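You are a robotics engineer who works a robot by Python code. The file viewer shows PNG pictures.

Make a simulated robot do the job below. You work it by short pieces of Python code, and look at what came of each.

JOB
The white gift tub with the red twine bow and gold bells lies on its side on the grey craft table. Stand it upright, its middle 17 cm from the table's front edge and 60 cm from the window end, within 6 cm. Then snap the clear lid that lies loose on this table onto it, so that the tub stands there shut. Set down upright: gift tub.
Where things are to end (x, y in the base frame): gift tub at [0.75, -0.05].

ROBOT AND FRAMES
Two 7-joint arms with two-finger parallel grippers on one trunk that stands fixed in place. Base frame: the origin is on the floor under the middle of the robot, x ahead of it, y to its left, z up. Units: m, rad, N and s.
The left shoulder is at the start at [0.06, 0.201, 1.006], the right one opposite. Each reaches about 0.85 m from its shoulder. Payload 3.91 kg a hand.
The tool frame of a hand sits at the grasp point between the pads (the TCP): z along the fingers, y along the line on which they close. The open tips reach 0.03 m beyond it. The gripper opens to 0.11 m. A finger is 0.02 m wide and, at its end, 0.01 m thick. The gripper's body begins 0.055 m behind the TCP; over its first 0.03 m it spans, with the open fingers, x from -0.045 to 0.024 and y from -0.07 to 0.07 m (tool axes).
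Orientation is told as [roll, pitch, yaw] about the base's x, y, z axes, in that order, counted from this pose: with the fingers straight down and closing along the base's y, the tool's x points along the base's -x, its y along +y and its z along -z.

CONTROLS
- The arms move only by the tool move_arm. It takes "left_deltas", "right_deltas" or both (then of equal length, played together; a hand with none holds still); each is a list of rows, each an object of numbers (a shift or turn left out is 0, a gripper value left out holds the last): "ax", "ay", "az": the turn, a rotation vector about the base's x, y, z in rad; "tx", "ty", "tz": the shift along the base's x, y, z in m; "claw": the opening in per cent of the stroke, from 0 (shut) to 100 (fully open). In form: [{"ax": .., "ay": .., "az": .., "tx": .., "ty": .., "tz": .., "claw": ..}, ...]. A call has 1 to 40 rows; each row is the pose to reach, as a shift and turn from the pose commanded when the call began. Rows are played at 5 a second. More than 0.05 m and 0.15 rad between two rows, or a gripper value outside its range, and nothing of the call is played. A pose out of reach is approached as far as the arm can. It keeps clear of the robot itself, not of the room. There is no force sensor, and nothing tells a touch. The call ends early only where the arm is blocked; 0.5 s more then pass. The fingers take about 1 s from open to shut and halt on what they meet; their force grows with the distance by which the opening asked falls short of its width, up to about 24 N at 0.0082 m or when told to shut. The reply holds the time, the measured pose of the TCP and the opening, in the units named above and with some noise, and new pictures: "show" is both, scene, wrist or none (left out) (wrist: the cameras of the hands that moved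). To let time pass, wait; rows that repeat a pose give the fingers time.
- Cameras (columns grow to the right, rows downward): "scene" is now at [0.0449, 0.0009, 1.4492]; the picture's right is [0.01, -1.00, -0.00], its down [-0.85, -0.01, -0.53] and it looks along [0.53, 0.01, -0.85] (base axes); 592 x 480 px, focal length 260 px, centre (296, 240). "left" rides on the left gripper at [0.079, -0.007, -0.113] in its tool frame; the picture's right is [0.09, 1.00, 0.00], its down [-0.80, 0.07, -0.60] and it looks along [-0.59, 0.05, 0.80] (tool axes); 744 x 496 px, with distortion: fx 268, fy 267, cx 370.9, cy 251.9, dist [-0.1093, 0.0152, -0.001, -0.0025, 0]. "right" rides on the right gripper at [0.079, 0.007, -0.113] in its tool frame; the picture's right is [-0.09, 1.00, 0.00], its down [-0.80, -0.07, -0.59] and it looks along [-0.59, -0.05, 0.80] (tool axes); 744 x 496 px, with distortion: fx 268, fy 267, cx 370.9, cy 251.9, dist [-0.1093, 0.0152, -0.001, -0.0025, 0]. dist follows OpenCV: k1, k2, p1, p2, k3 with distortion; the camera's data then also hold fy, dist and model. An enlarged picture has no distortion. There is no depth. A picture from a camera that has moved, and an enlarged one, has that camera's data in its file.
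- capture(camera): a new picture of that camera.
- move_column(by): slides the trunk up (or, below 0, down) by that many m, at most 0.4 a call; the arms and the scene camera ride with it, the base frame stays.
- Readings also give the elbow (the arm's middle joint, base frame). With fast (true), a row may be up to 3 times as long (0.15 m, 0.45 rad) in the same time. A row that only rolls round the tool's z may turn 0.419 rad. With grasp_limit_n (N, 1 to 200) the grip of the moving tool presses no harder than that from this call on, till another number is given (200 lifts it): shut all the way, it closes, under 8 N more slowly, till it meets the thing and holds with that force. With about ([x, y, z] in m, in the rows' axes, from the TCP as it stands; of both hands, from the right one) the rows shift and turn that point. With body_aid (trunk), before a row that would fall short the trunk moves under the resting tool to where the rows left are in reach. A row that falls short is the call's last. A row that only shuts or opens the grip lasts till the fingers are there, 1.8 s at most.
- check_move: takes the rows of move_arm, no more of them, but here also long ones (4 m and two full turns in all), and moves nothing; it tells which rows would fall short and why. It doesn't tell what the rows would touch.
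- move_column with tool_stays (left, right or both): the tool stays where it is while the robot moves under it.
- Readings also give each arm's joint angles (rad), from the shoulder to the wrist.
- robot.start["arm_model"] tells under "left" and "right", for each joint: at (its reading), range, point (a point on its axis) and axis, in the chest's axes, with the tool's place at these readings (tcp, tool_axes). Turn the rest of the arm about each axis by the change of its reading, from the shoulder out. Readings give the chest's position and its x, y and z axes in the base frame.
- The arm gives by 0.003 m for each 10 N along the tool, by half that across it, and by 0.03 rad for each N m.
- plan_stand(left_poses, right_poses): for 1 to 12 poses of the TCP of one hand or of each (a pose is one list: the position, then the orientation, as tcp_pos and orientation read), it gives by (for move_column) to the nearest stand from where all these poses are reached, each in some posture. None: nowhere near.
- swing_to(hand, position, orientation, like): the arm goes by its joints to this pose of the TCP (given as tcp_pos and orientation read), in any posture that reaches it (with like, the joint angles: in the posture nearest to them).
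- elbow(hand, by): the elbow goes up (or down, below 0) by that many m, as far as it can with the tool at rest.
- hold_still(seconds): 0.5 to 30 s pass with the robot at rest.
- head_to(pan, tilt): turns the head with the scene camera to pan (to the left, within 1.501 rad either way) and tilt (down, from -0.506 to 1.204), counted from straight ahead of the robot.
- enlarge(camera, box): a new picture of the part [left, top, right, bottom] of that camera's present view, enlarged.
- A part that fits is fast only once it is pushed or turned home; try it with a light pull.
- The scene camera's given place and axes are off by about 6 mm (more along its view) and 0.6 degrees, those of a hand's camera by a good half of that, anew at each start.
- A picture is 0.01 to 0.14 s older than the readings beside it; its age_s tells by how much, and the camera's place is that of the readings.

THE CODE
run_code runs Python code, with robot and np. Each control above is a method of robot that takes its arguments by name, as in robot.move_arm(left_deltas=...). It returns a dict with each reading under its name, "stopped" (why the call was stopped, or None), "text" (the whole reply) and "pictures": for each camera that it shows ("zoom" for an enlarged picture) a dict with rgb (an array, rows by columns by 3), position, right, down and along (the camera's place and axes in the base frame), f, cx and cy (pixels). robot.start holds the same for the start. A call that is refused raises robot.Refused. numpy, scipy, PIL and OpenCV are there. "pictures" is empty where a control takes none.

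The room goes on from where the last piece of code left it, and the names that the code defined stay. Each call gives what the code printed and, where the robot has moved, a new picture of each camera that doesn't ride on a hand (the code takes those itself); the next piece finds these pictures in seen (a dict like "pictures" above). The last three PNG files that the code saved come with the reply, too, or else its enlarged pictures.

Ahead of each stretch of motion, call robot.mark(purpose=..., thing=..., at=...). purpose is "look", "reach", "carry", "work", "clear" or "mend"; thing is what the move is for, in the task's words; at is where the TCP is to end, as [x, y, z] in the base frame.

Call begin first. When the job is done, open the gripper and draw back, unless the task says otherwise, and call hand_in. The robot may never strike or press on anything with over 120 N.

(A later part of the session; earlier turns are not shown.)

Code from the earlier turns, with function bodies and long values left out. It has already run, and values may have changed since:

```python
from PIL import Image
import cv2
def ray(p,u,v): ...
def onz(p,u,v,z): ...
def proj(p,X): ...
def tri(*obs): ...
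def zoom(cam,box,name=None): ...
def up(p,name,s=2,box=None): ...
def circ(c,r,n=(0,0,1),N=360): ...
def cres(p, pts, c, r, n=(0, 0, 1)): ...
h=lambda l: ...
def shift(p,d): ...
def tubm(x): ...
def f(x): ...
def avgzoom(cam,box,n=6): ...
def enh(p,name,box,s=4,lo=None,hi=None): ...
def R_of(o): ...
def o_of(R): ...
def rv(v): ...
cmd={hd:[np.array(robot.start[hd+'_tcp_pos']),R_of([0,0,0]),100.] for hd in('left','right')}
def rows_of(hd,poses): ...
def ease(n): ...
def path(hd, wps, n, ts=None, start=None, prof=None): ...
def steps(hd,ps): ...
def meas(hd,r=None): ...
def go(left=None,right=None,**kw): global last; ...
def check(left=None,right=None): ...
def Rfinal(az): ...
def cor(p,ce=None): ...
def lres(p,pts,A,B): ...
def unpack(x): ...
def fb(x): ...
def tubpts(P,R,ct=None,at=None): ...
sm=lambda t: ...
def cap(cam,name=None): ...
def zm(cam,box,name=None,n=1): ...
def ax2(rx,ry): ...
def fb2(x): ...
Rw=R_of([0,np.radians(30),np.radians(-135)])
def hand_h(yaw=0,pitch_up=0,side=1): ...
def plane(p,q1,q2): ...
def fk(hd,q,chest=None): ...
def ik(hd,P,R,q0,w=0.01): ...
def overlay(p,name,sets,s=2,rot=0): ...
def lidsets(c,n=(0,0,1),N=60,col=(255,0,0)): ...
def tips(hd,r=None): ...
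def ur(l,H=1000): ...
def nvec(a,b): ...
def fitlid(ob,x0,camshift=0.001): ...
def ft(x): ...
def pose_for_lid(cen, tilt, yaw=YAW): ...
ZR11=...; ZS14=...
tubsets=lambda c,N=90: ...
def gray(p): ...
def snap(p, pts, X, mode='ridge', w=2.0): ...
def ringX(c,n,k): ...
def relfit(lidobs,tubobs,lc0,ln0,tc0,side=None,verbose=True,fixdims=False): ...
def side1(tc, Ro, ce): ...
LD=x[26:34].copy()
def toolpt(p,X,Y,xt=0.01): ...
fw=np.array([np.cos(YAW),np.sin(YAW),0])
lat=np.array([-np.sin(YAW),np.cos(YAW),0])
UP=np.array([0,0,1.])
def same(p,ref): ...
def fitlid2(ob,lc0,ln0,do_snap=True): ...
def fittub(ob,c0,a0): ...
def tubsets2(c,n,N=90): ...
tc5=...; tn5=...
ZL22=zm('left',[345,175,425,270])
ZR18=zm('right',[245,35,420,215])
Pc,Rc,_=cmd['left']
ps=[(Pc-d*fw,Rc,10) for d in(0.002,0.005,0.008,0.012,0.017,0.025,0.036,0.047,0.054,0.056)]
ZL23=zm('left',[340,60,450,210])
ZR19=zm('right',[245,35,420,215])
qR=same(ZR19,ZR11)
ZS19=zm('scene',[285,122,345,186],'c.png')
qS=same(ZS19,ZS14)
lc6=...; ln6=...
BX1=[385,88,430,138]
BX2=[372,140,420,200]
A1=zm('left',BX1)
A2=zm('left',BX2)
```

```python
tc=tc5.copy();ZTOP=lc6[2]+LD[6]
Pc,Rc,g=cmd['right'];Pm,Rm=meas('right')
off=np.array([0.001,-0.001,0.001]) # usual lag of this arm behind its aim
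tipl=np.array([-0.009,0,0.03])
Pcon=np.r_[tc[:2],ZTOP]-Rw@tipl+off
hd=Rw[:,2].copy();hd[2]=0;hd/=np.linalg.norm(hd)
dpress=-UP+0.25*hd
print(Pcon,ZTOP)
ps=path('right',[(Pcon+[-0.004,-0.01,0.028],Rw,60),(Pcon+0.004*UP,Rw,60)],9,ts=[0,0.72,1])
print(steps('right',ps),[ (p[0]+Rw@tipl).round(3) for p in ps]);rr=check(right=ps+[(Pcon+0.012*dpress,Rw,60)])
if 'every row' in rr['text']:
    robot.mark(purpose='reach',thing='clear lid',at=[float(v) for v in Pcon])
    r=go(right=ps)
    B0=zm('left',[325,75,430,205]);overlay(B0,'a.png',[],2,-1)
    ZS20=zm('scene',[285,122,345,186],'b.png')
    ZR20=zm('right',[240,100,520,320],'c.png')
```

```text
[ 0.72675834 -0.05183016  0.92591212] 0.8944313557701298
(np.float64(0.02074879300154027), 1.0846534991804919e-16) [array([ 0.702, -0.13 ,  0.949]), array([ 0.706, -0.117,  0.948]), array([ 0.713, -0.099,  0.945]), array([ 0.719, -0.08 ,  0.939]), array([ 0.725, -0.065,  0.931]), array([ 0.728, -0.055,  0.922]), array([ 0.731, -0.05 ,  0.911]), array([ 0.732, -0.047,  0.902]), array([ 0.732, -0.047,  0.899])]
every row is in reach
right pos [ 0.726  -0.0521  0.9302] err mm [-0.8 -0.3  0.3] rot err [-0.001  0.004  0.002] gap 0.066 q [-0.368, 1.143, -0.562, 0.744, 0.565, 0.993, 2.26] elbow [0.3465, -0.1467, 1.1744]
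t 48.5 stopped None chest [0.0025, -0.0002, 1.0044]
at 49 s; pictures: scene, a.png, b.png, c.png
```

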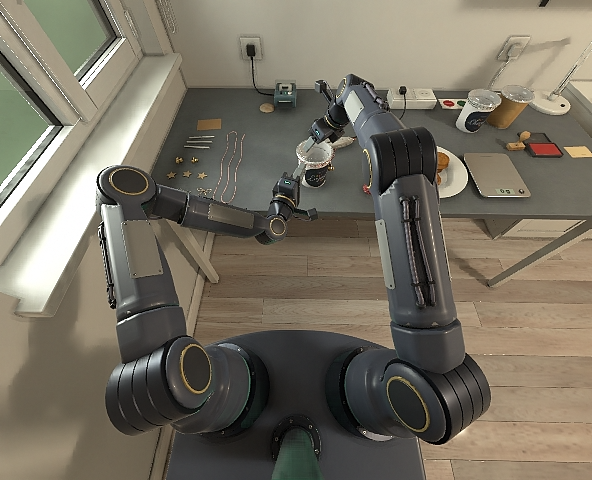

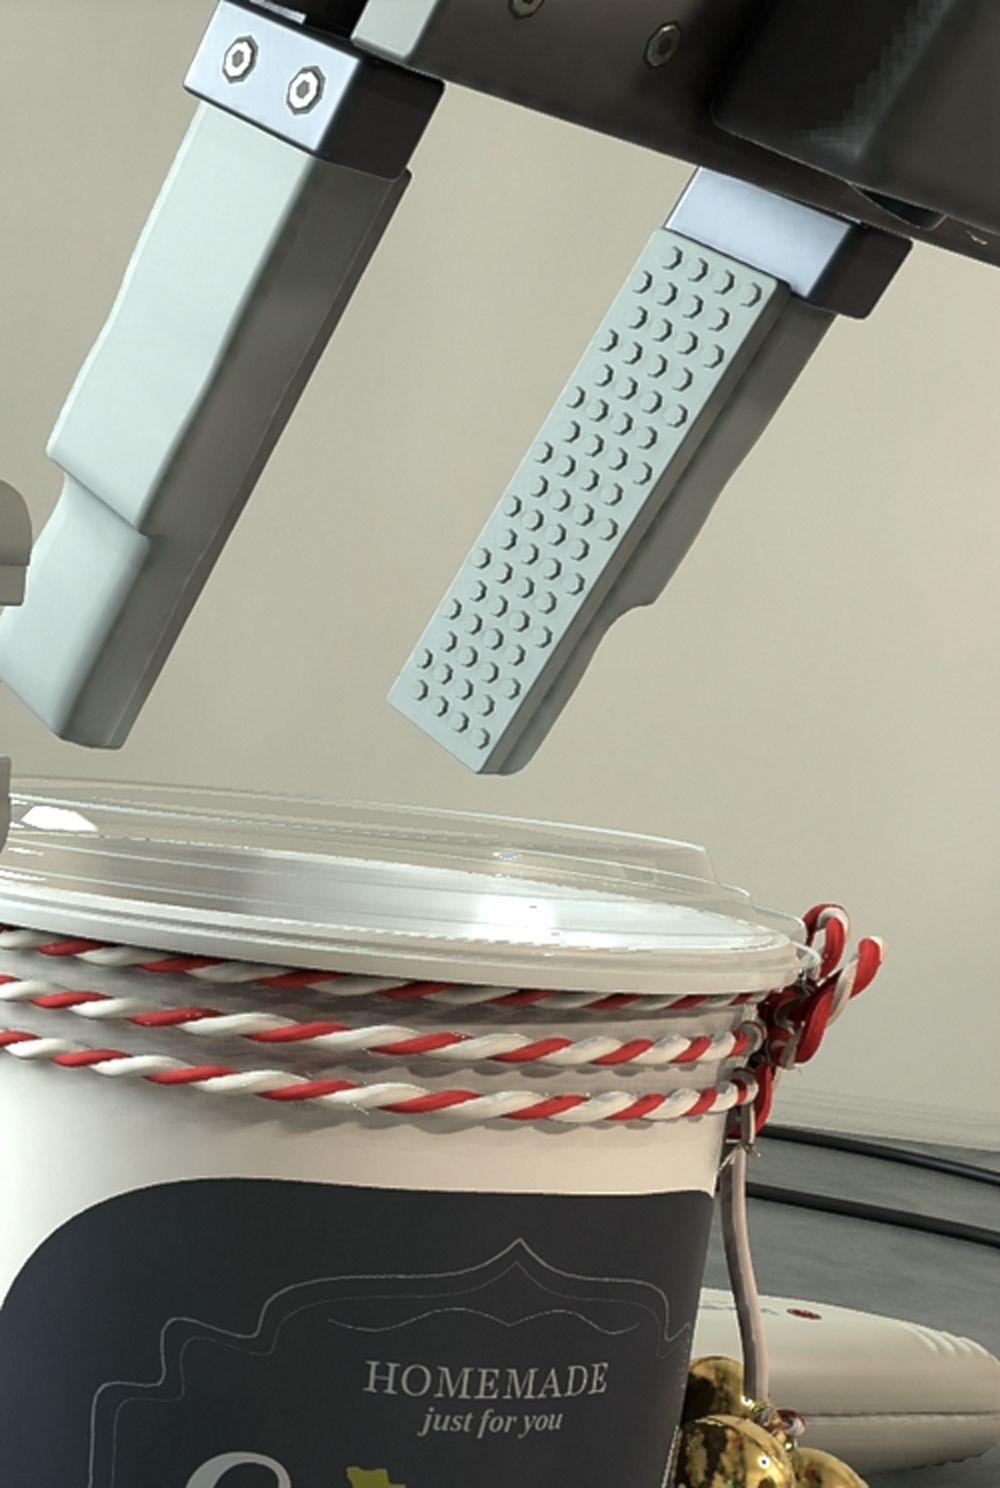

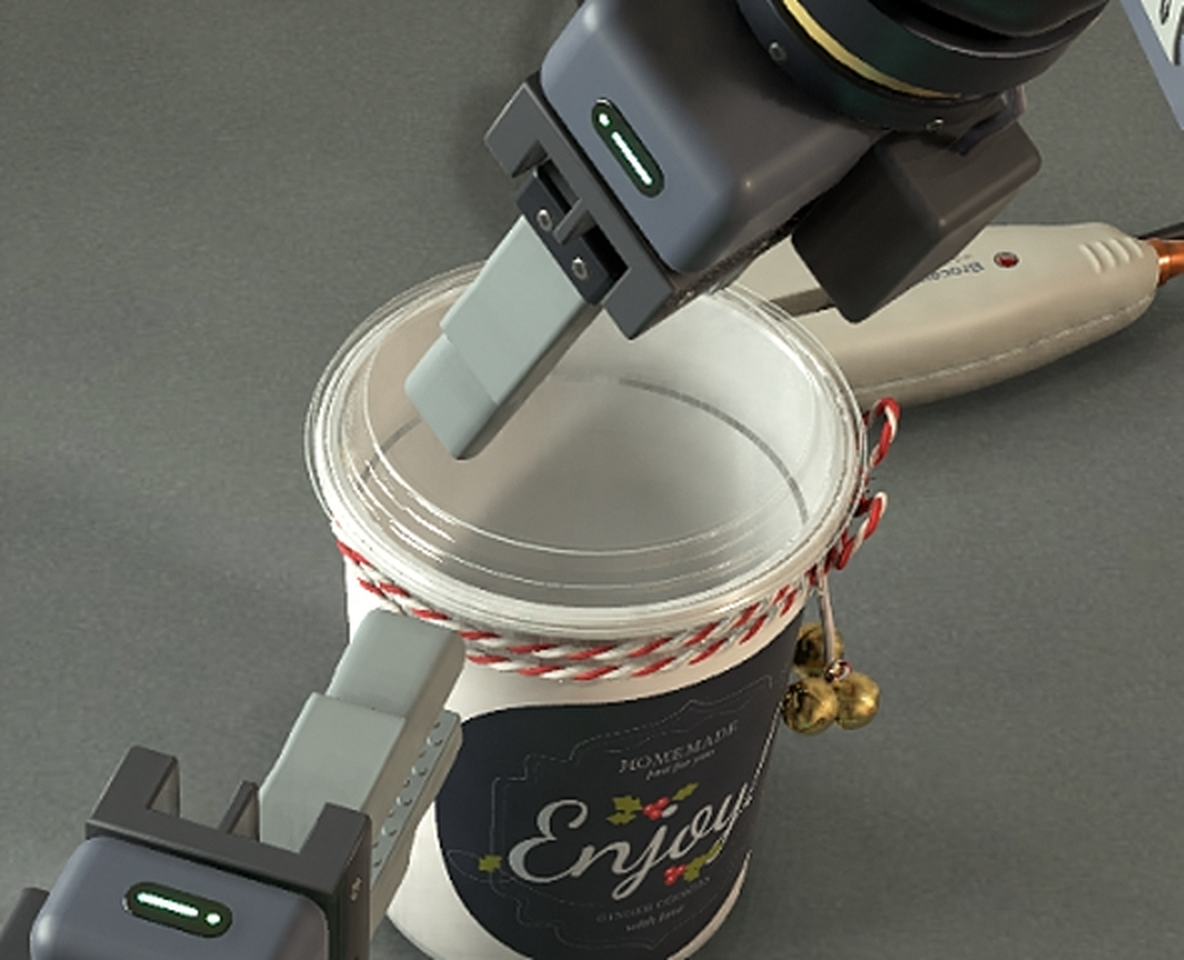

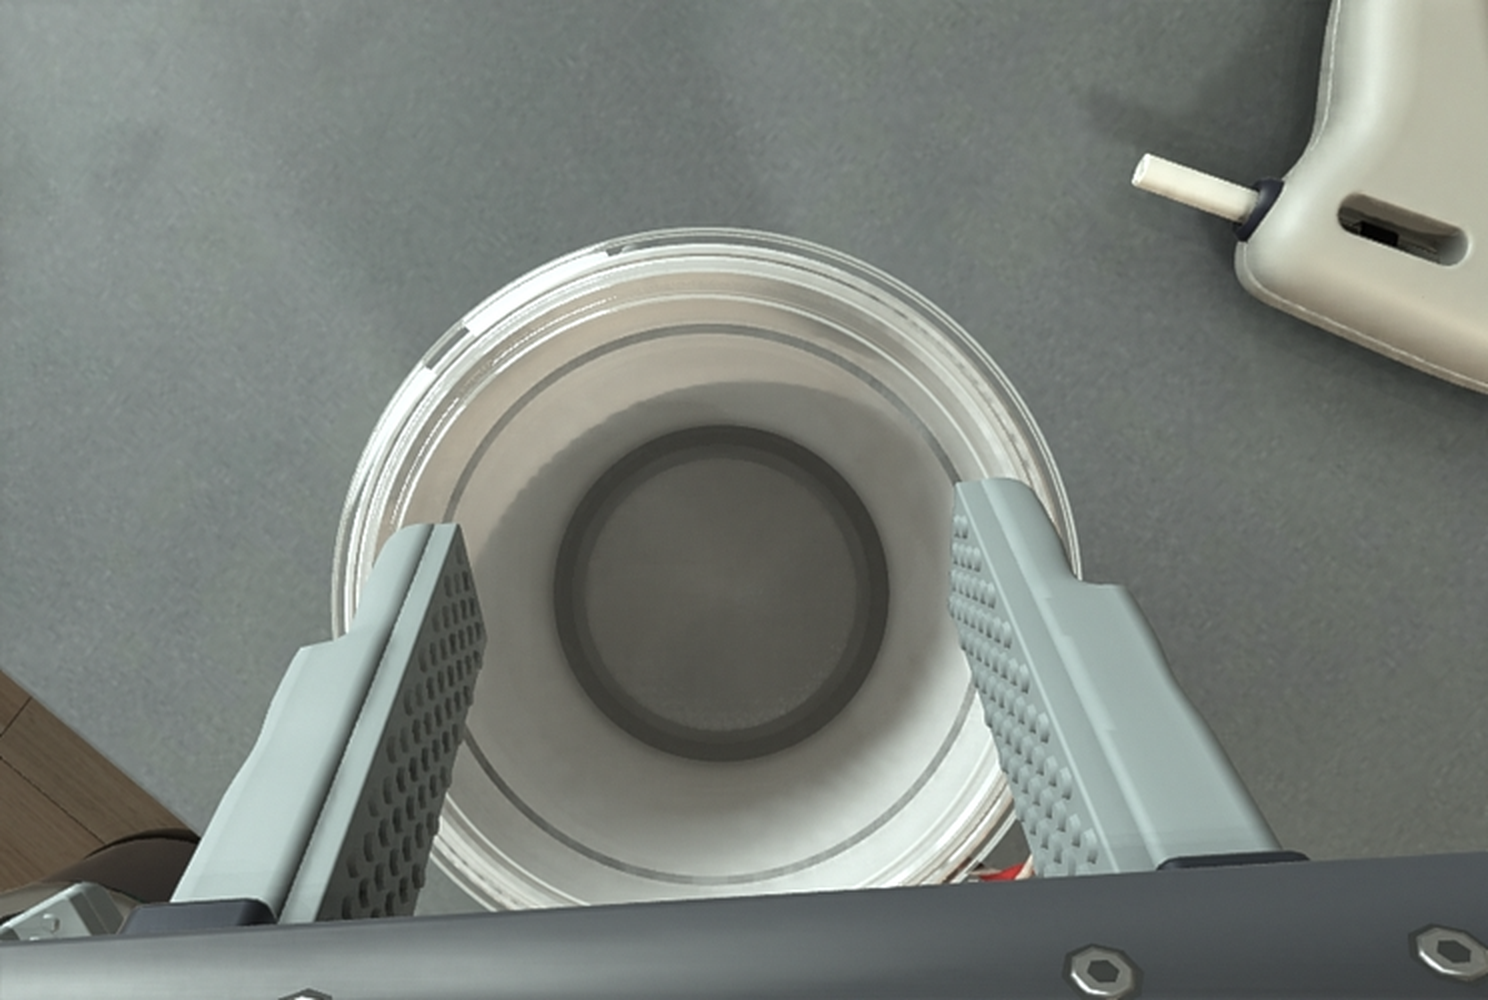

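```python
Pk=Pcon-0.001*UP
robot.mark(purpose='work',thing='clear lid',at=[float(v) for v in Pk-0.003*UP])
ps=[(Pcon+0.0015*UP,Rw,60),(Pk,Rw,60)]+[(Pk+d*dpress,Rw,60) for d in(0.0025,0.005,0.0075,0.009)]
r=go(right=ps)
A1b=zm('left',BX1);A2b=zm('left',BX2)
def sbs(ps,name,box=(0,300,1000,1100)):
    ims=[]
    for p in ps:
        im=np.rot90(cv2.resize(p['rgb'],None,fx=2,fy=2,interpolation=cv2.INTER_CUBIC),-1)[box[1]:box[3],box[0]:box[2]];ims.append(im)
    Image.fromarray(np.vstack(ims)).save(name)
sbs([A1,A1b],'a.png',(0,300,1000,950));sbs([A2,A2b],'b.png',(0,450,1000,1100))
B1=zm('left',[325,75,430,205]);overlay(B1,'c.png',[],2,-1)
```

```text
right pos [ 0.7279 -0.0519  0.9242] err mm [-0.4 -1.7  8.3] rot err [ 0.001 -0.004  0.001] gap 0.066 q [-0.361, 1.157, -0.555, 0.742, 0.571, 0.974, 2.251] elbow [0.3503, -0.1456, 1.1718]
t 49.9 stopped None chest [0.0009, 0.0005, 1.0058]
at 50 s; pictures: scene, a.png, b.png, c.png
```

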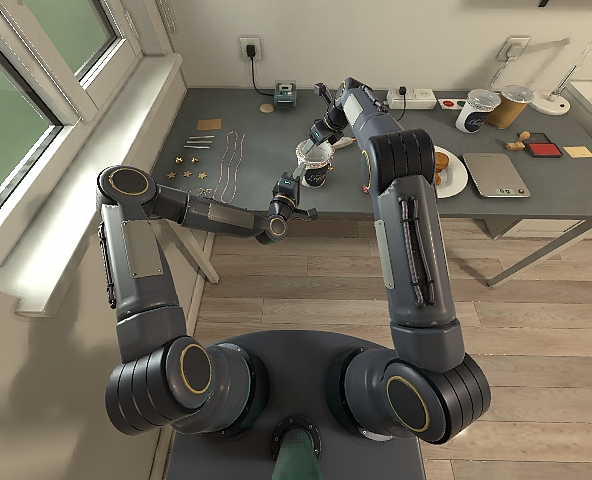

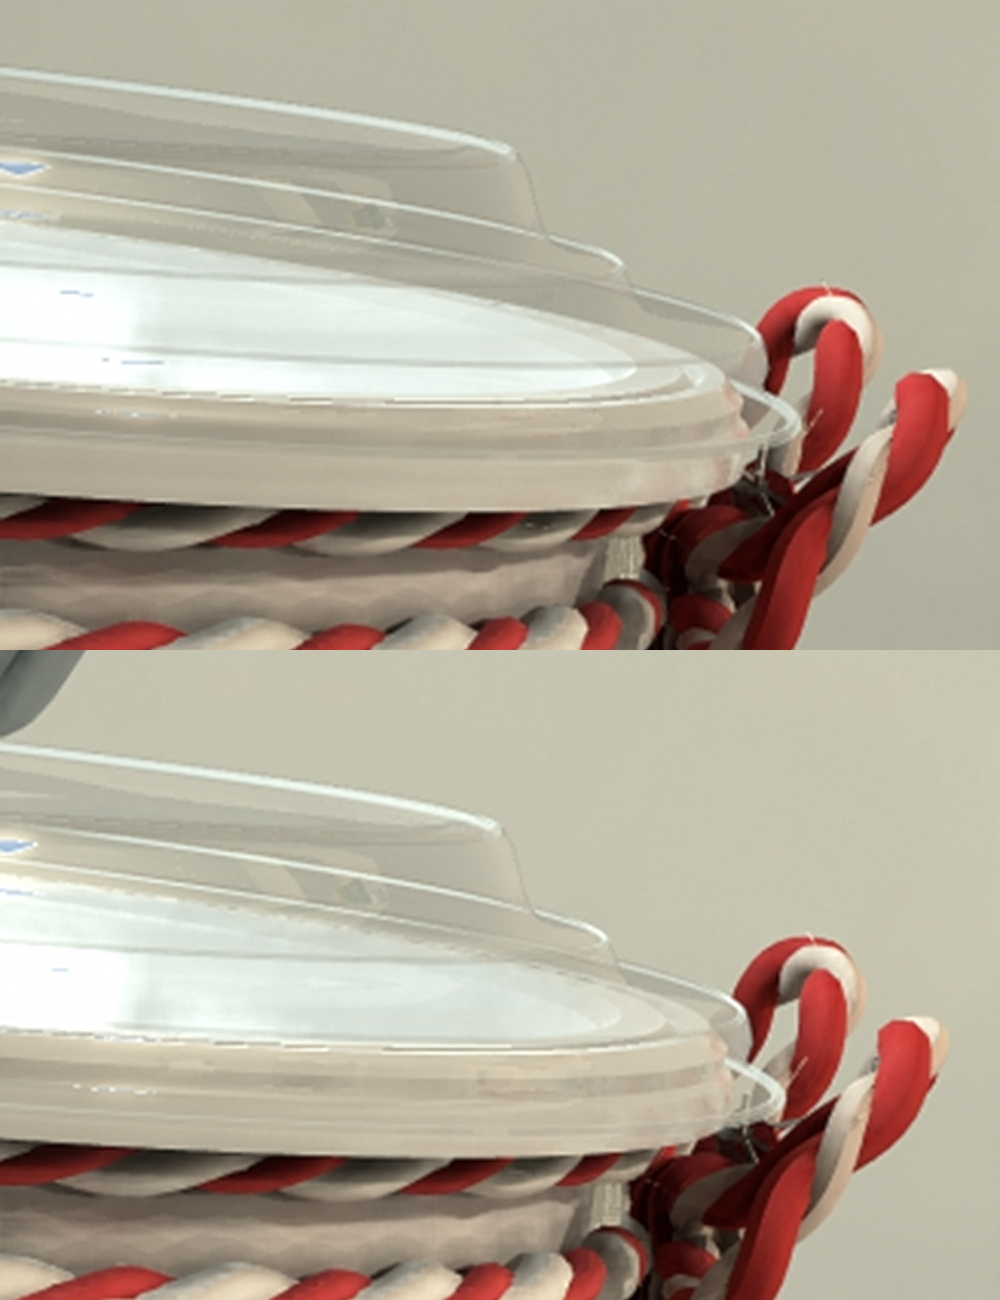

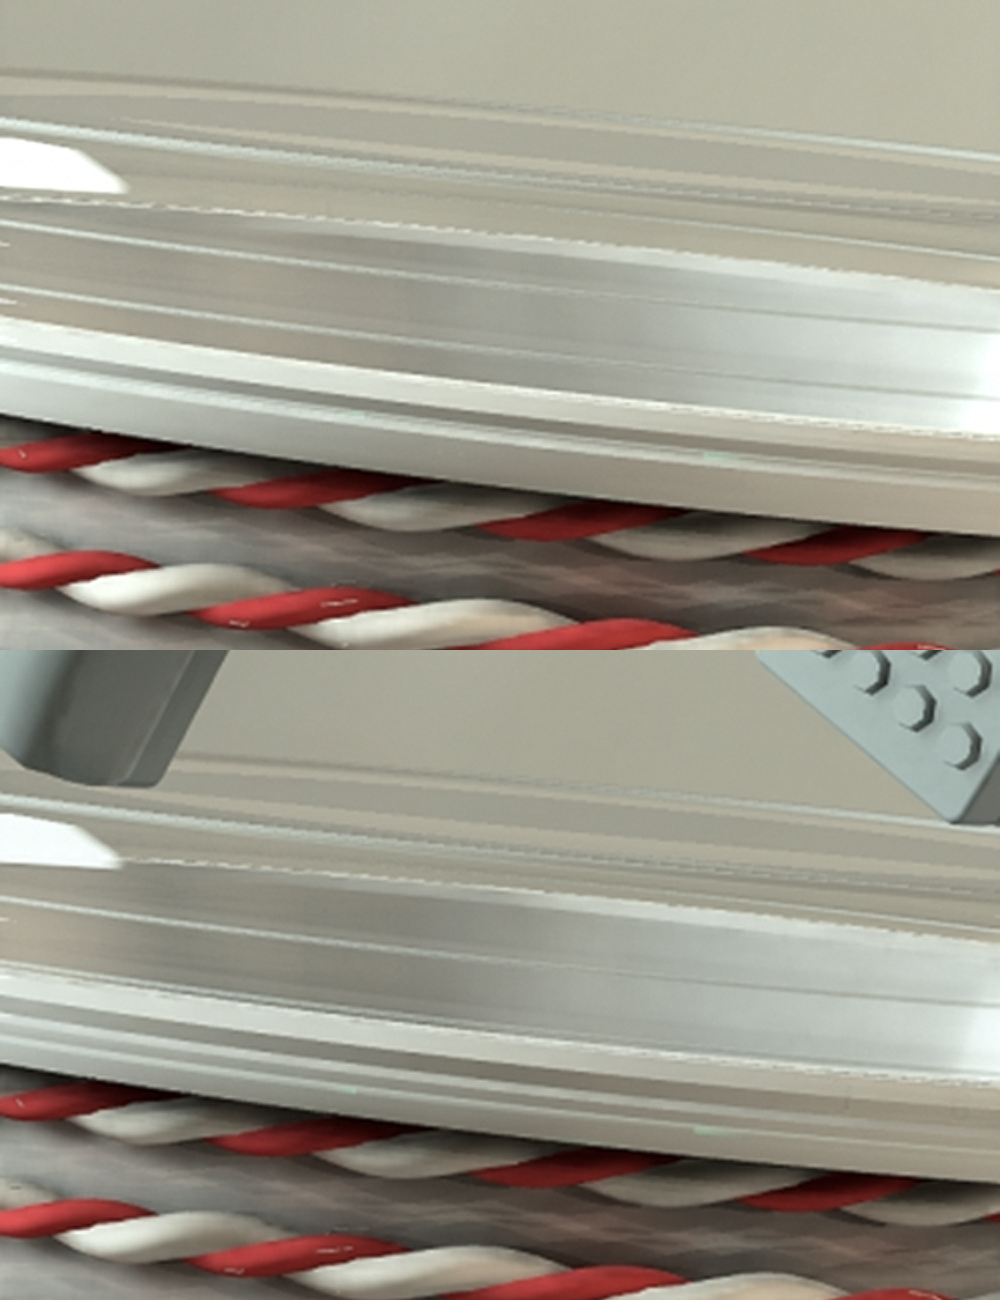

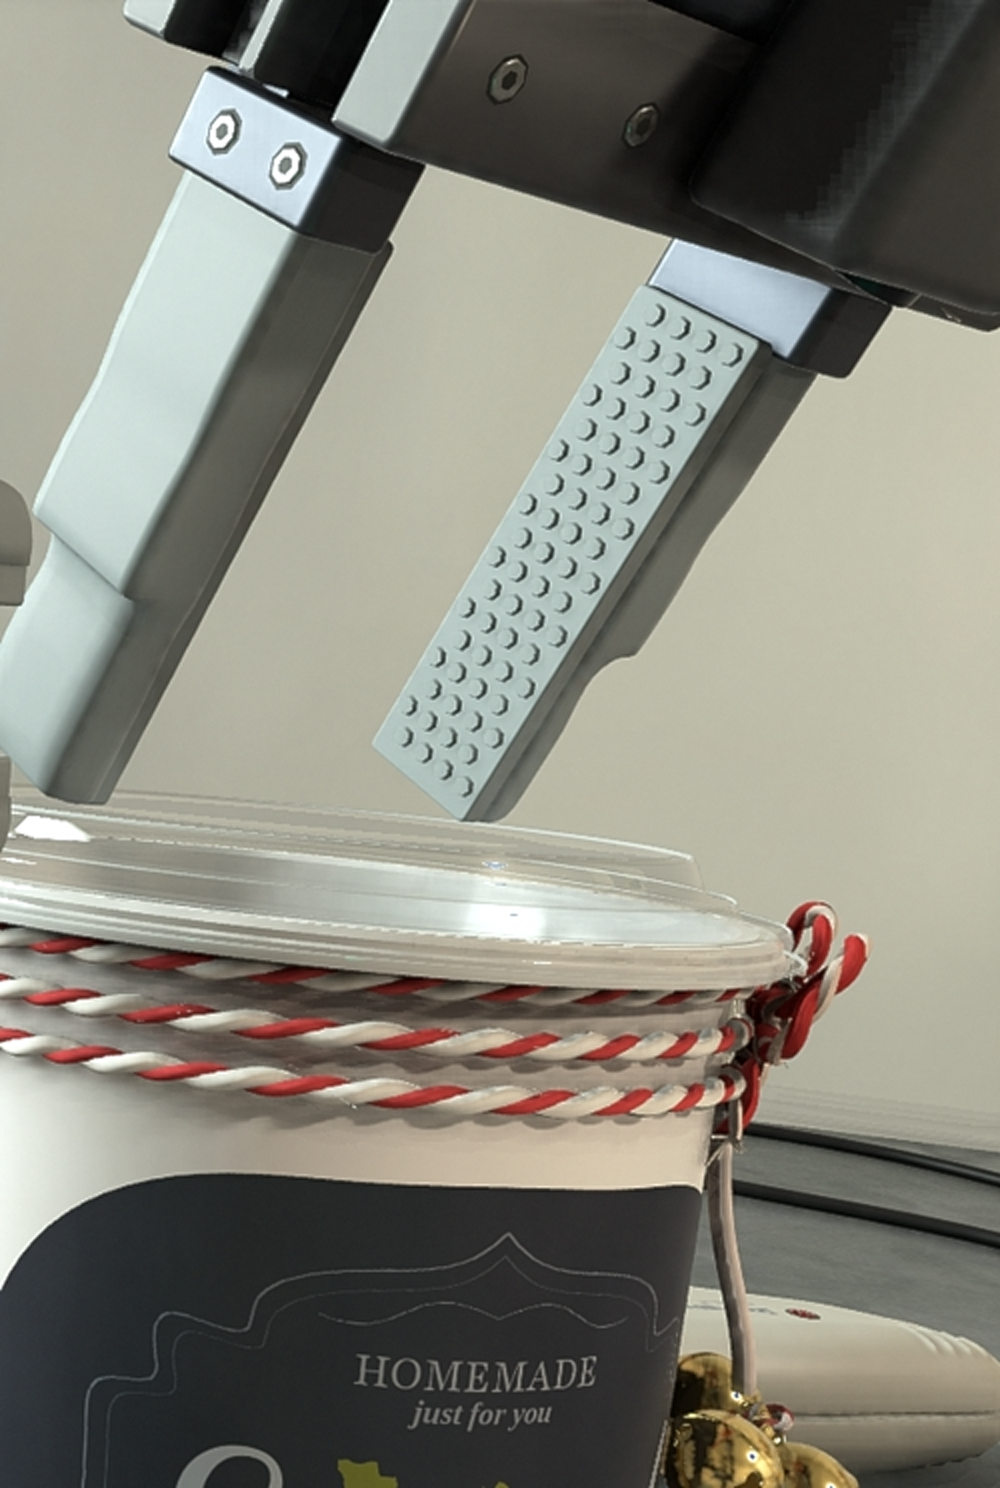

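```python
Pc,Rc,g=cmd['right']
r=go(right=[(Pc-d*UP,Rw,60) for d in(0.002,0.004)])
A1c=zm('left',BX1);A2c=zm('left',BX2)
sbs([A1b,A1c],'a.png',(0,300,1000,950));sbs([A2b,A2c],'b.png',(0,450,1000,1100))
def rot2(p): return np.rot90(cv2.resize(gray(p),None,fx=2,fy=2,interpolation=cv2.INTER_CUBIC),-1).astype(np.float32)
def track(p,q,box,m=50):
    a=rot2(p);b=rot2(q);x0,y0,x1,y1=box
    hp=lambda I:I-cv2.GaussianBlur(I,(0,0),8)
    res=cv2.matchTemplate(hp(b)[y0-m:y1+m,x0-m:x1+m],hp(a)[y0:y1,x0:x1],cv2.TM_CCOEFF_NORMED);j,i=np.unravel_index(res.argmax(),res.shape);return i-m,j-m,round(float(res.max()),2)
def depth(q):
    l=track(A1,q,(440,415,650,600));t=track(A1,q,(300,900,640,1140));print('lid',l,'tub',t,'lid sank mm',round((l[1]-t[1])/2/A1['f']*220,2))
depth(A1b);depth(A1c)
```

```text
right pos [ 0.7277 -0.0516  0.924 ] err mm [-0.6 -1.4 12.1] rot err [ 0.003 -0.008  0.004] gap 0.066 q [-0.361, 1.155, -0.553, 0.749, 0.572, 0.965, 2.248] elbow [0.3471, -0.1435, 1.1719]
t 50.5 stopped None chest [0.0004, 0.0004, 1.0058]
lid (np.int64(-15), np.int64(24), 0.86) tub (np.int64(-14), np.int64(-5), 0.93) lid sank mm 1.34
lid (np.int64(-30), np.int64(24), 0.8) tub (np.int64(-31), np.int64(-5), 0.94) lid sank mm 1.34
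at 51 s; pictures: scene, a.png, b.png
```

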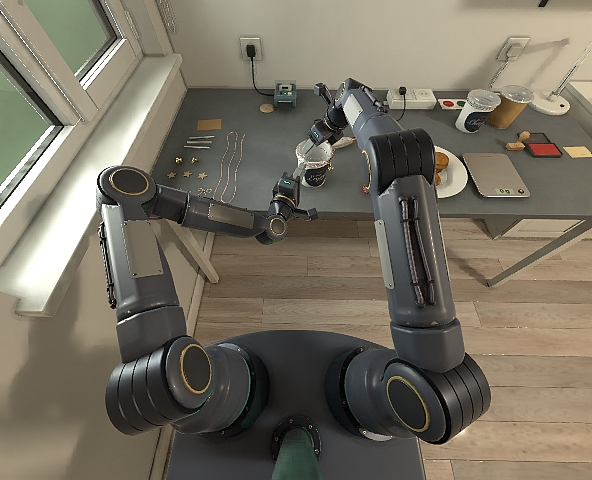

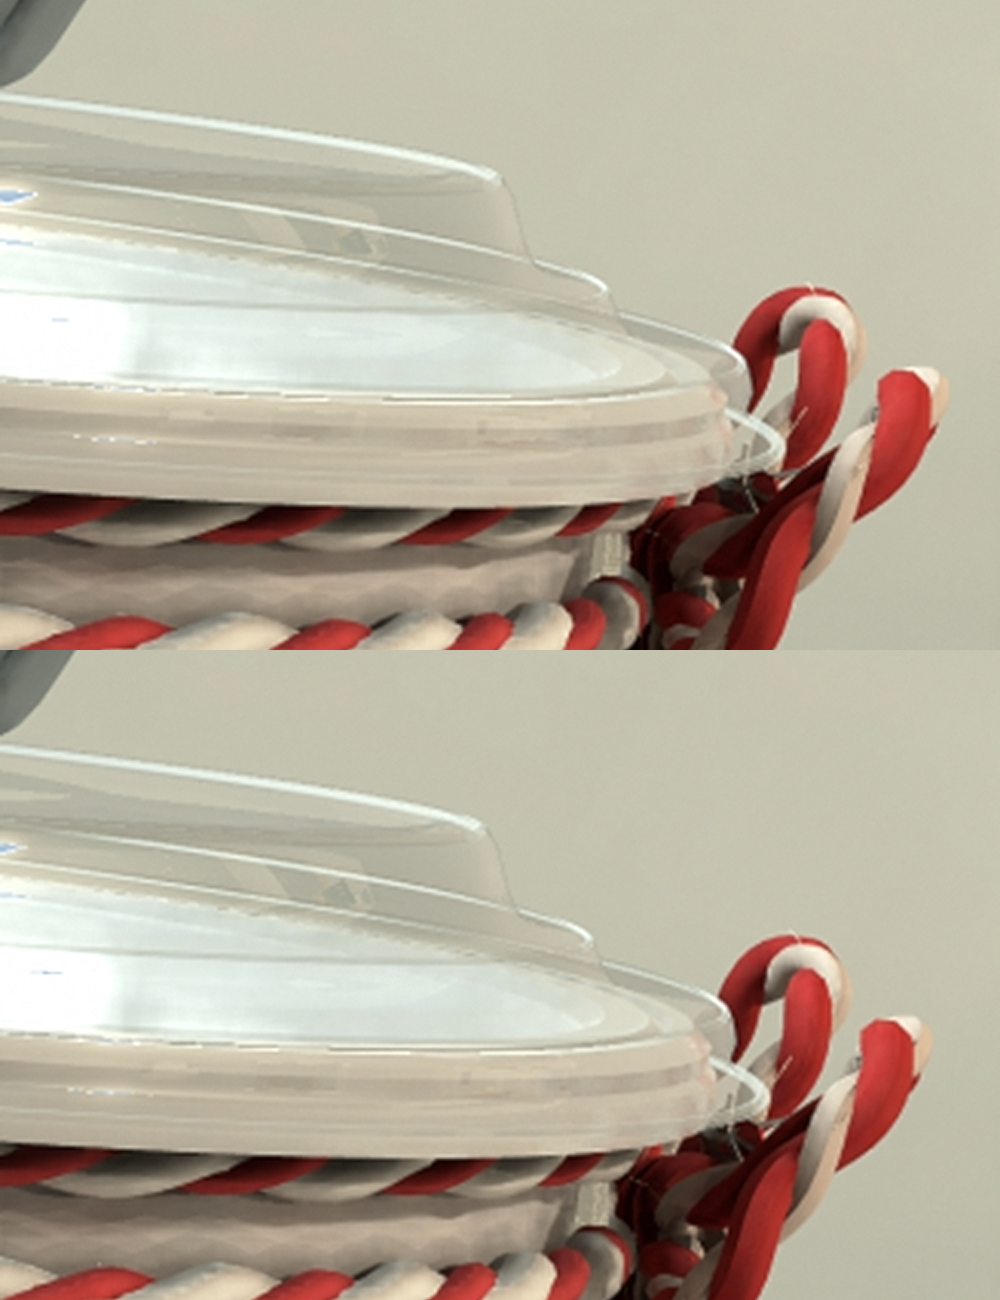

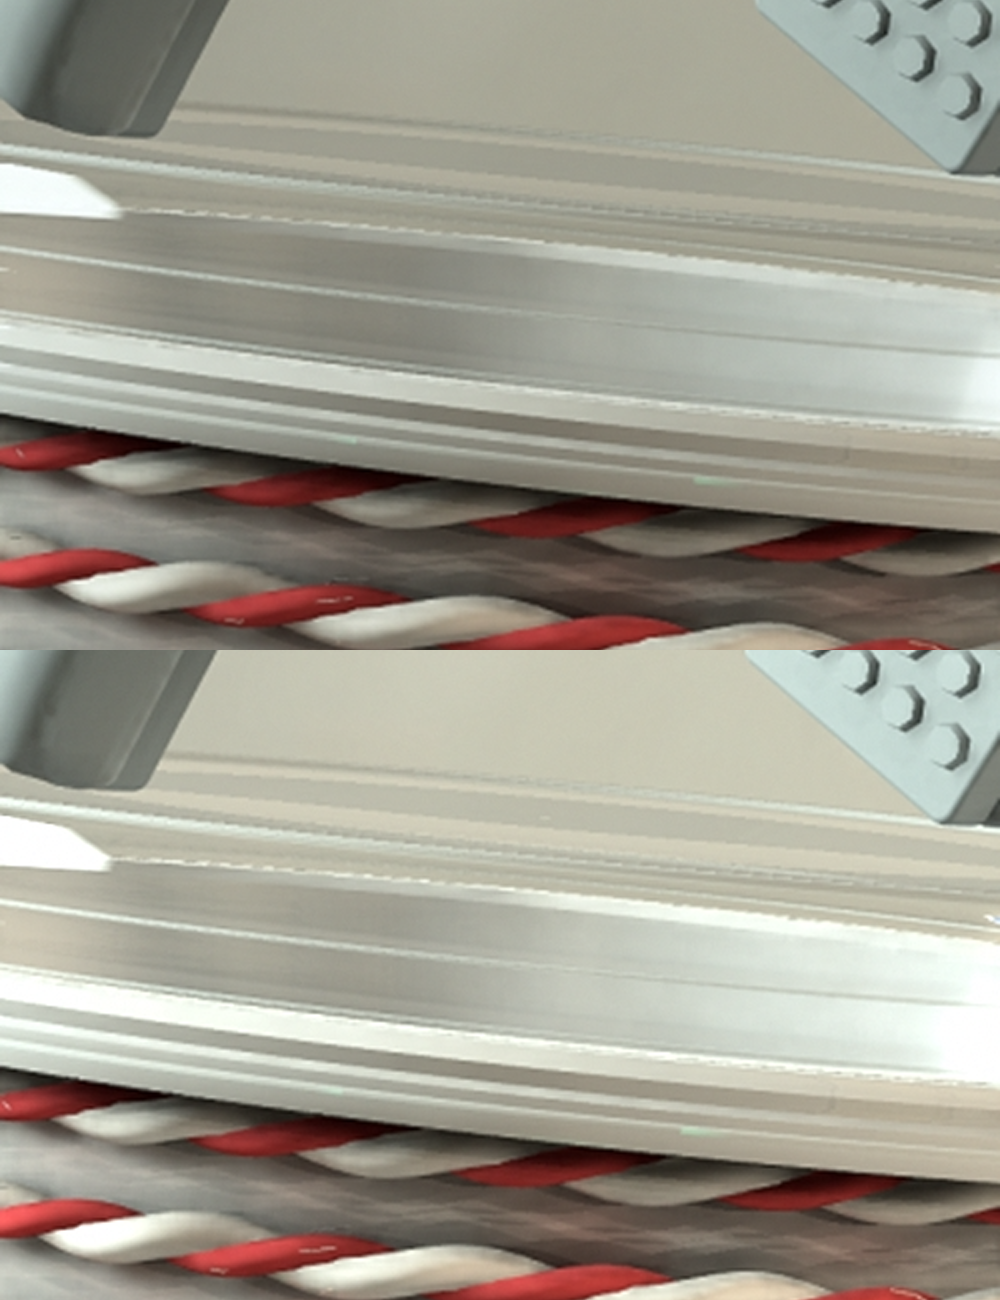

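```python
Pc,Rc,g=cmd['right']
Pup=Pcon+0.003*UP
robot.mark(purpose='work',thing='clear lid',at=[float(v) for v in Pup])
ps=[(Pk+0.009*dpress,Rw,60),(Pk+0.004*dpress,Rw,60),(Pk,Rw,60),(Pup,Rw,60),(Pup,Rw,98)]
r=go(right=ps)
A1d=zm('left',BX1);depth(A1d)
sbs([A1,A1d],'a.png',(0,300,1000,950))
B2=zm('left',[325,75,430,205]);overlay(B2,'b.png',[],2,-1)
ZR21=zm('right',[230,100,520,320],'c.png')
```

```text
right pos [ 0.7277 -0.0509  0.9301] err mm [0.9 0.9 1.2] rot err [-0.003 -0.002  0.002] gap 0.1077 q [-0.37, 1.143, -0.559, 0.75, 0.564, 0.981, 2.258] elbow [0.3462, -0.1451, 1.1788]
t 52.9 stopped None chest [0.0032, 0.0001, 1.0058]
lid (np.int64(-30), np.int64(16), 0.8) tub (np.int64(-30), np.int64(-10), 0.94) lid sank mm 1.2
at 53 s; pictures: scene, a.png, b.png, c.png
```

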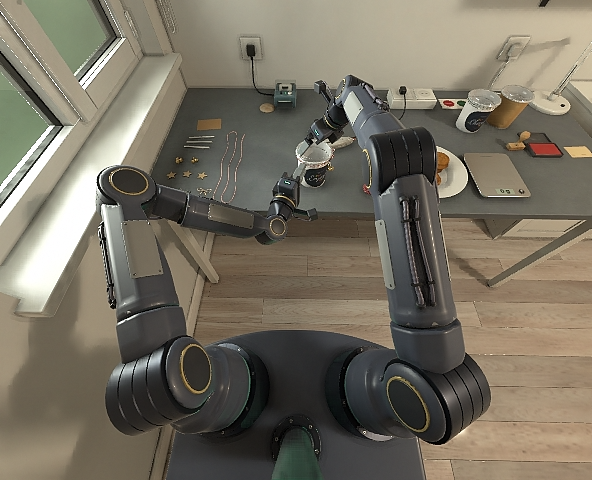

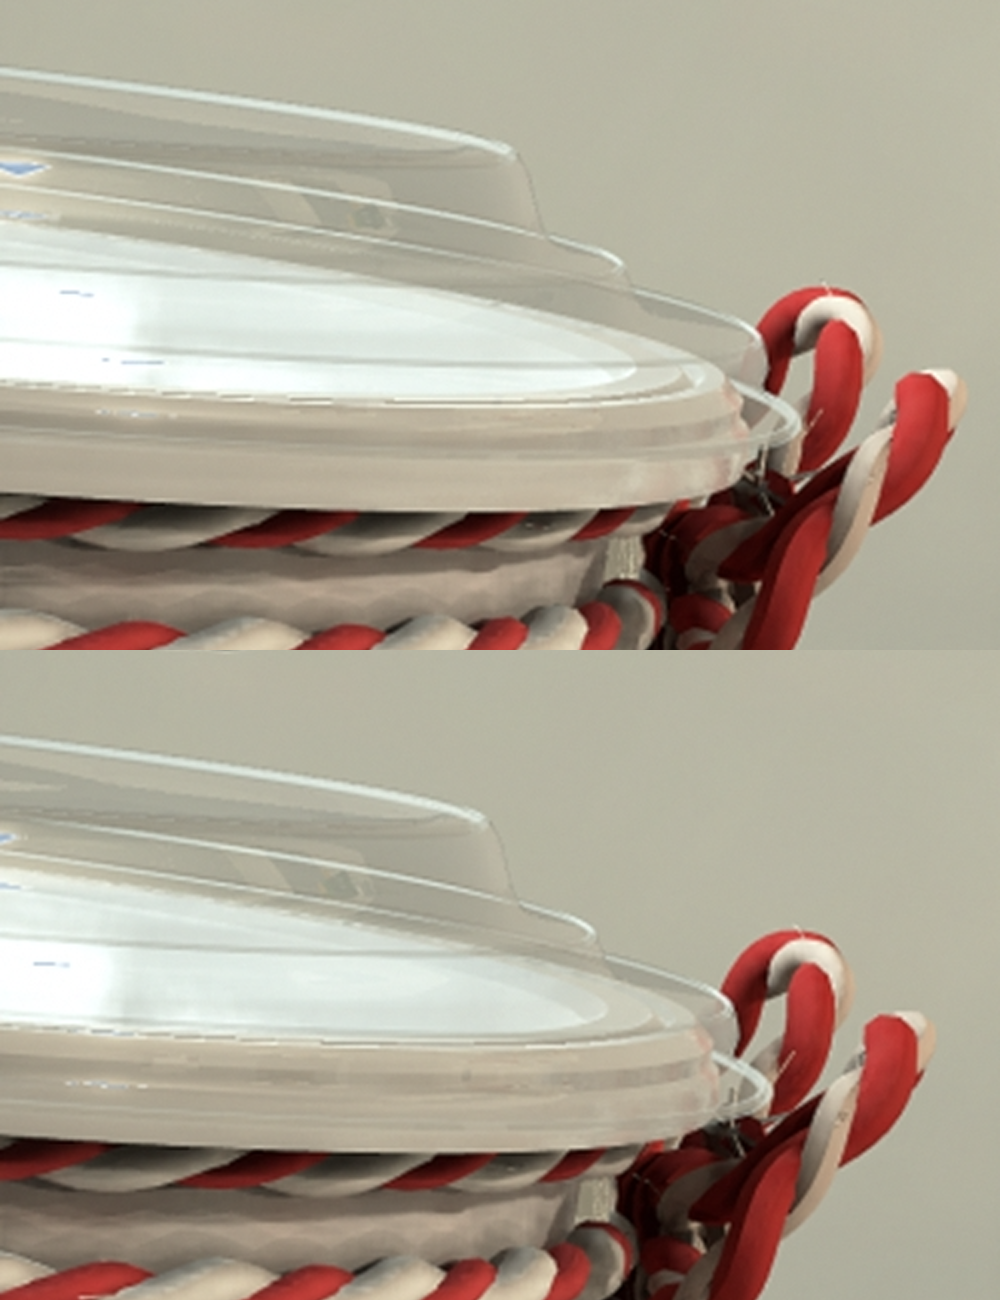

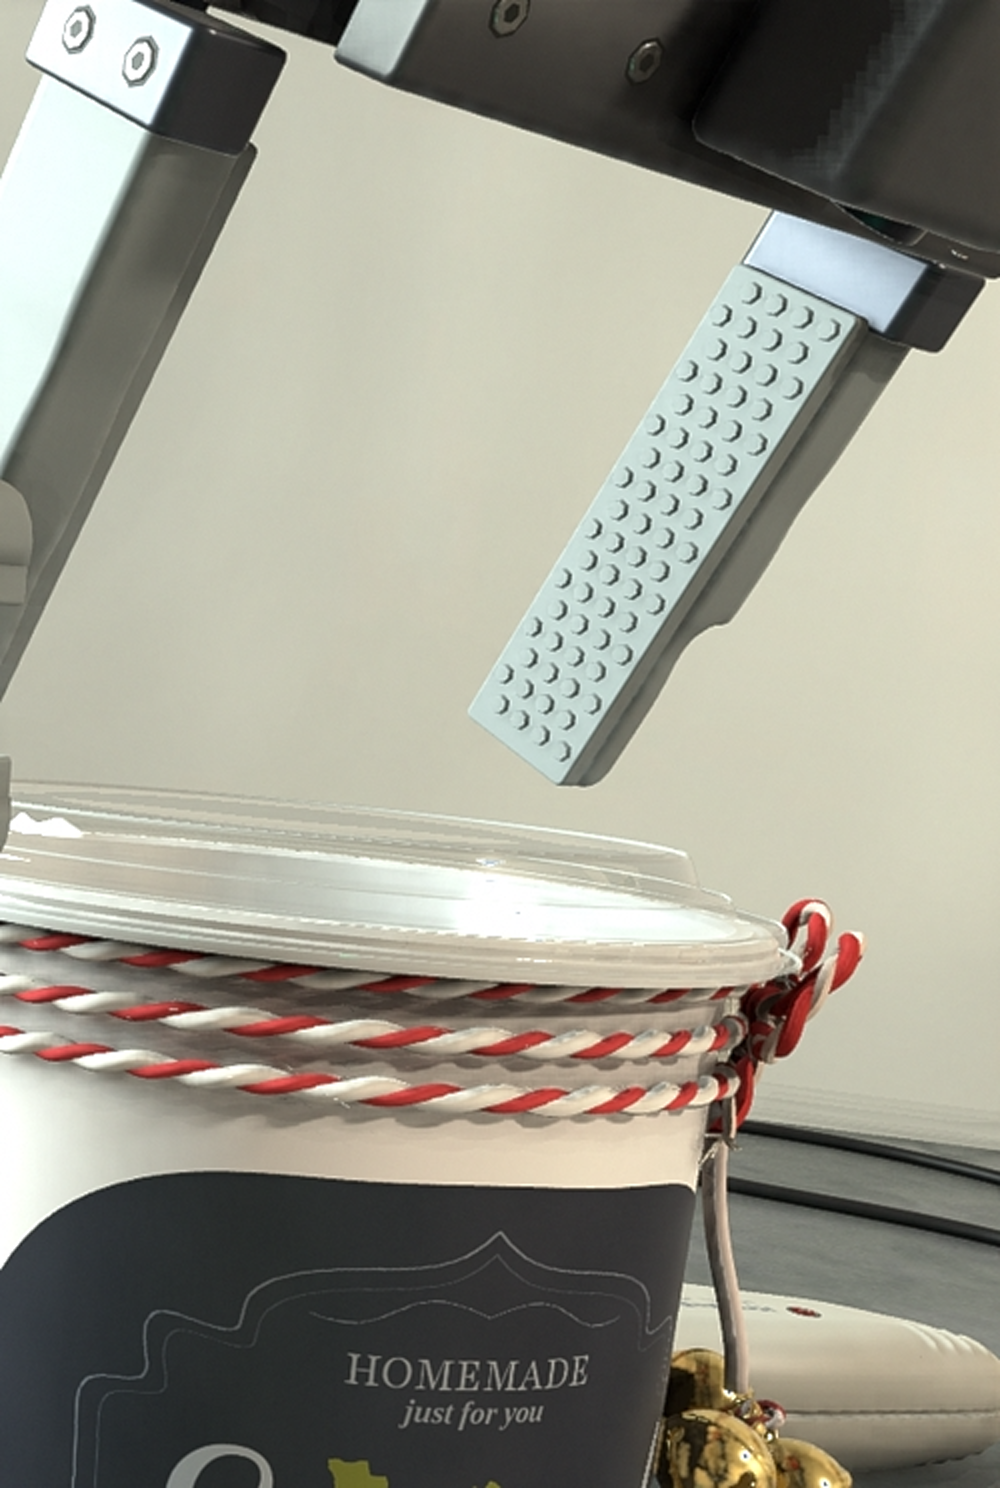

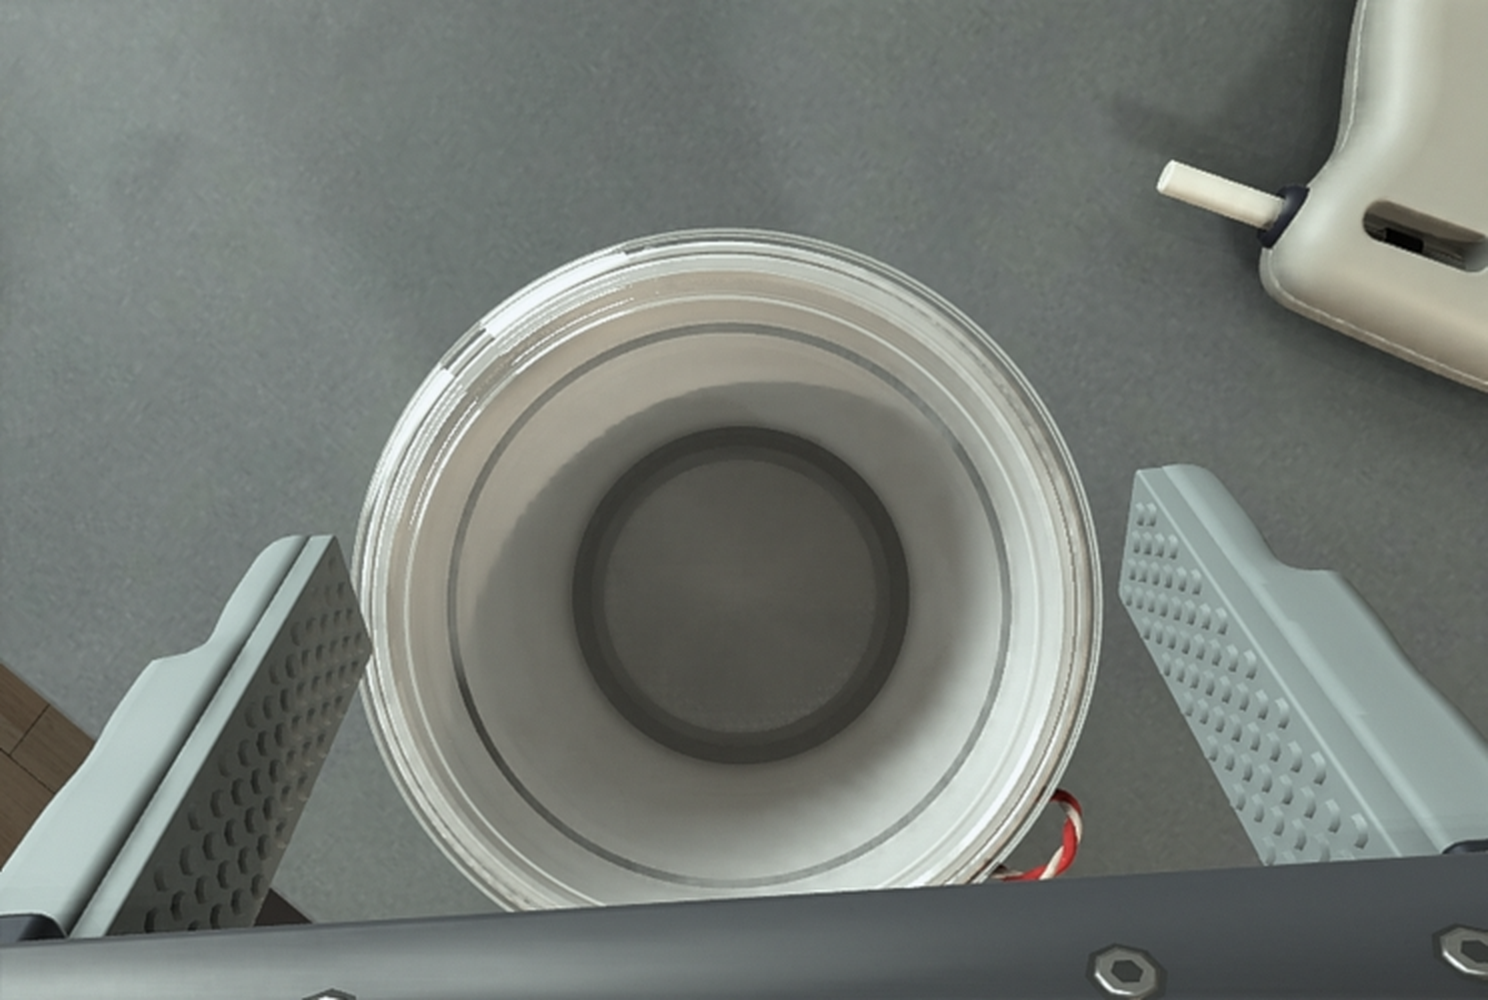

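```python
Pq=Pup+[-0.0014,0.0014,0];Pq[2]=0.9203
robot.mark(purpose='work',thing='clear lid',at=[float(v) for v in Pq+0.005*UP])
ps=path('right',[(Pq,Rw,98)],3)+[(Pq,Rw,78)]
r=go(right=ps,grasp_limit_n=8)
A1e=zm('left',BX1);depth(A1e)
B3=zm('left',[325,75,430,205]);overlay(B3,'a.png',[],2,-1)
C0=zm('left',[430,60,590,260])
```

```text
right pos [ 0.7247 -0.0488  0.921 ] err mm [-0.7  1.6  0.7] rot err [-0.003  0.001  0.003] gap 0.0978 q [-0.372, 1.148, -0.553, 0.773, 0.565, 0.958, 2.251] elbow [0.3444, -0.1447, 1.174]
t 55.1 stopped None chest [0.003, 0.0001, 1.0058]
lid (np.int64(-15), np.int64(15), 0.82) tub (np.int64(-16), np.int64(-11), 0.96) lid sank mm 1.2
at 56 s; pictures: scene, a.png
```

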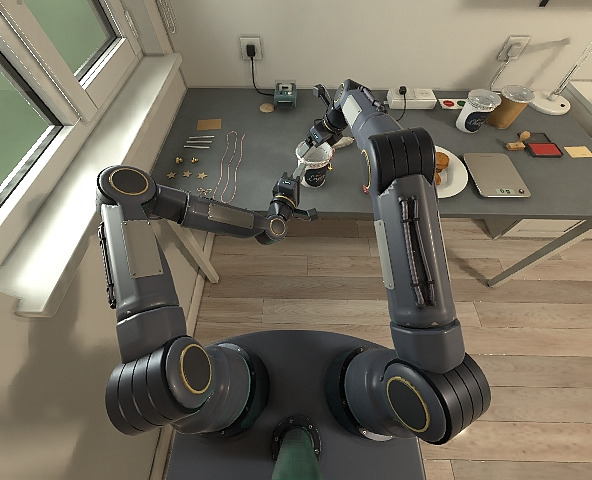

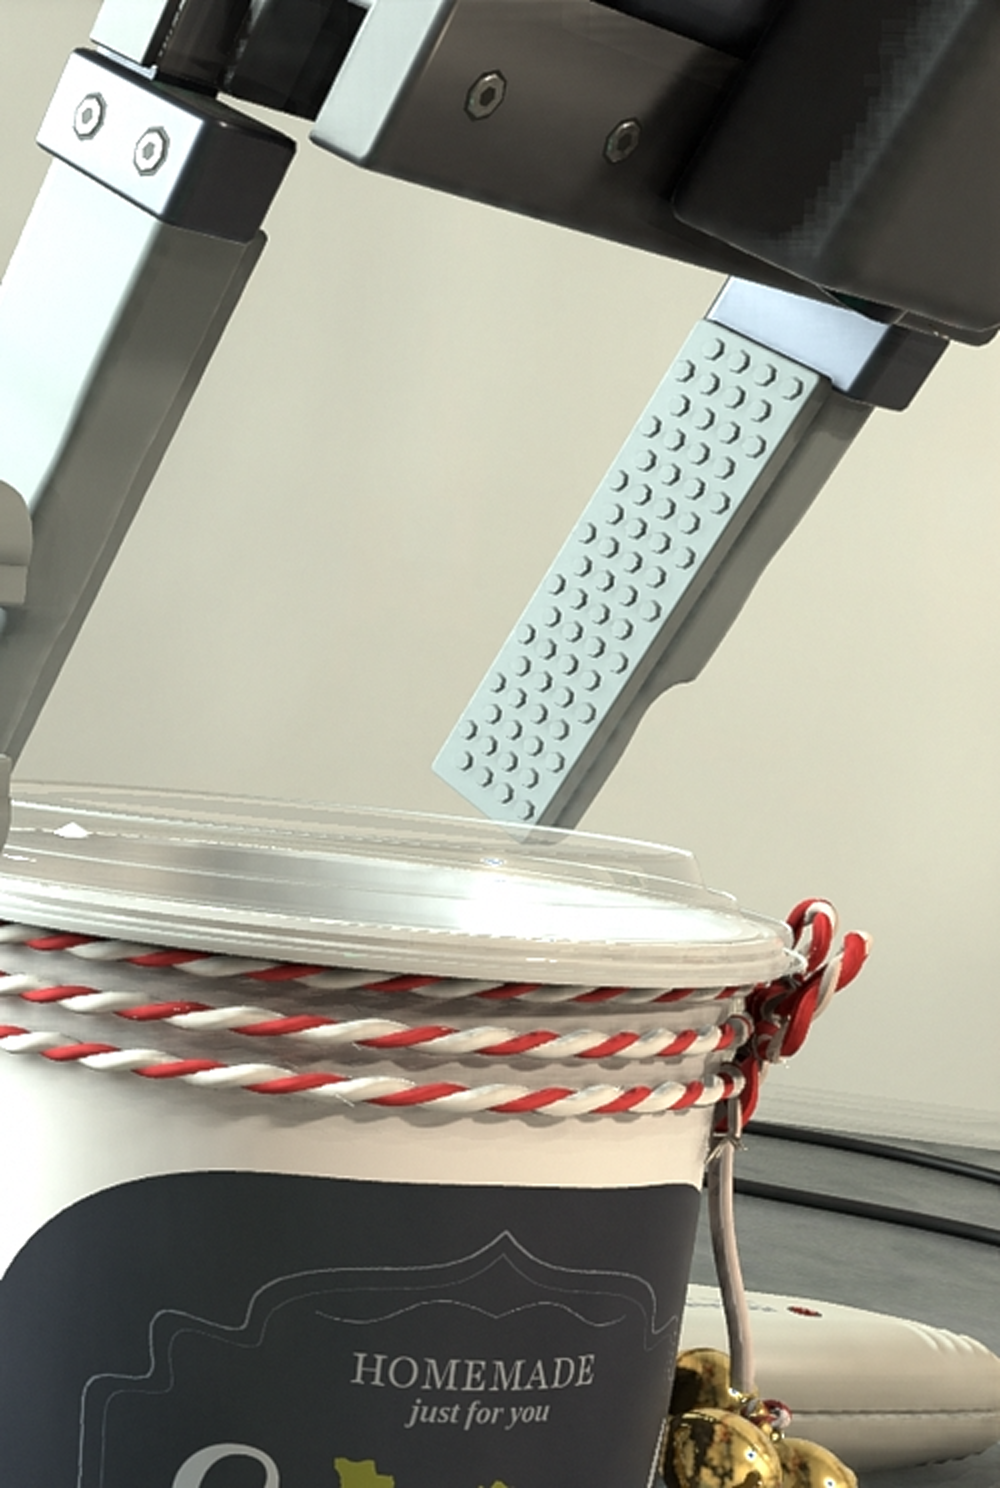

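```python
r=go(right=[(Pq+d*UP,Rw,78) for d in(0.0015,0.0032,0.0042)])
A1f=zm('left',BX1)
l=track(A1,A1f,(440,415,650,600),140);t=track(A1,A1f,(300,900,640,1140),140);print('lid',l,'tub',t,'lid sank mm',round((l[1]-t[1])/2/A1['f']*220,2),'tub rose mm',round(-(t[1]+11)/2/A1['f']*220,2))
sbs([A1e,A1f],'a.png',(0,200,1000,950))
C1=zm('left',[430,60,590,260])
sbs([C0,C1],'b.png',(0,600,1000,1400))
```

```text
right pos [ 0.724  -0.0497  0.9238] err mm [-1.4  0.7 -0.7] rot err [-0.003  0.003  0.002] gap 0.0978 q [-0.374, 1.143, -0.555, 0.77, 0.564, 0.967, 2.255] elbow [0.3476, -0.1433, 1.1753]
t 56.5 stopped None chest [0.0032, 0.0001, 1.0058]
lid (np.int64(2), np.int64(-39), 0.67) tub (np.int64(0), np.int64(-73), 0.85) lid sank mm 1.57 tub rose mm 2.85
at 56 s; pictures: scene, a.png, b.png
```

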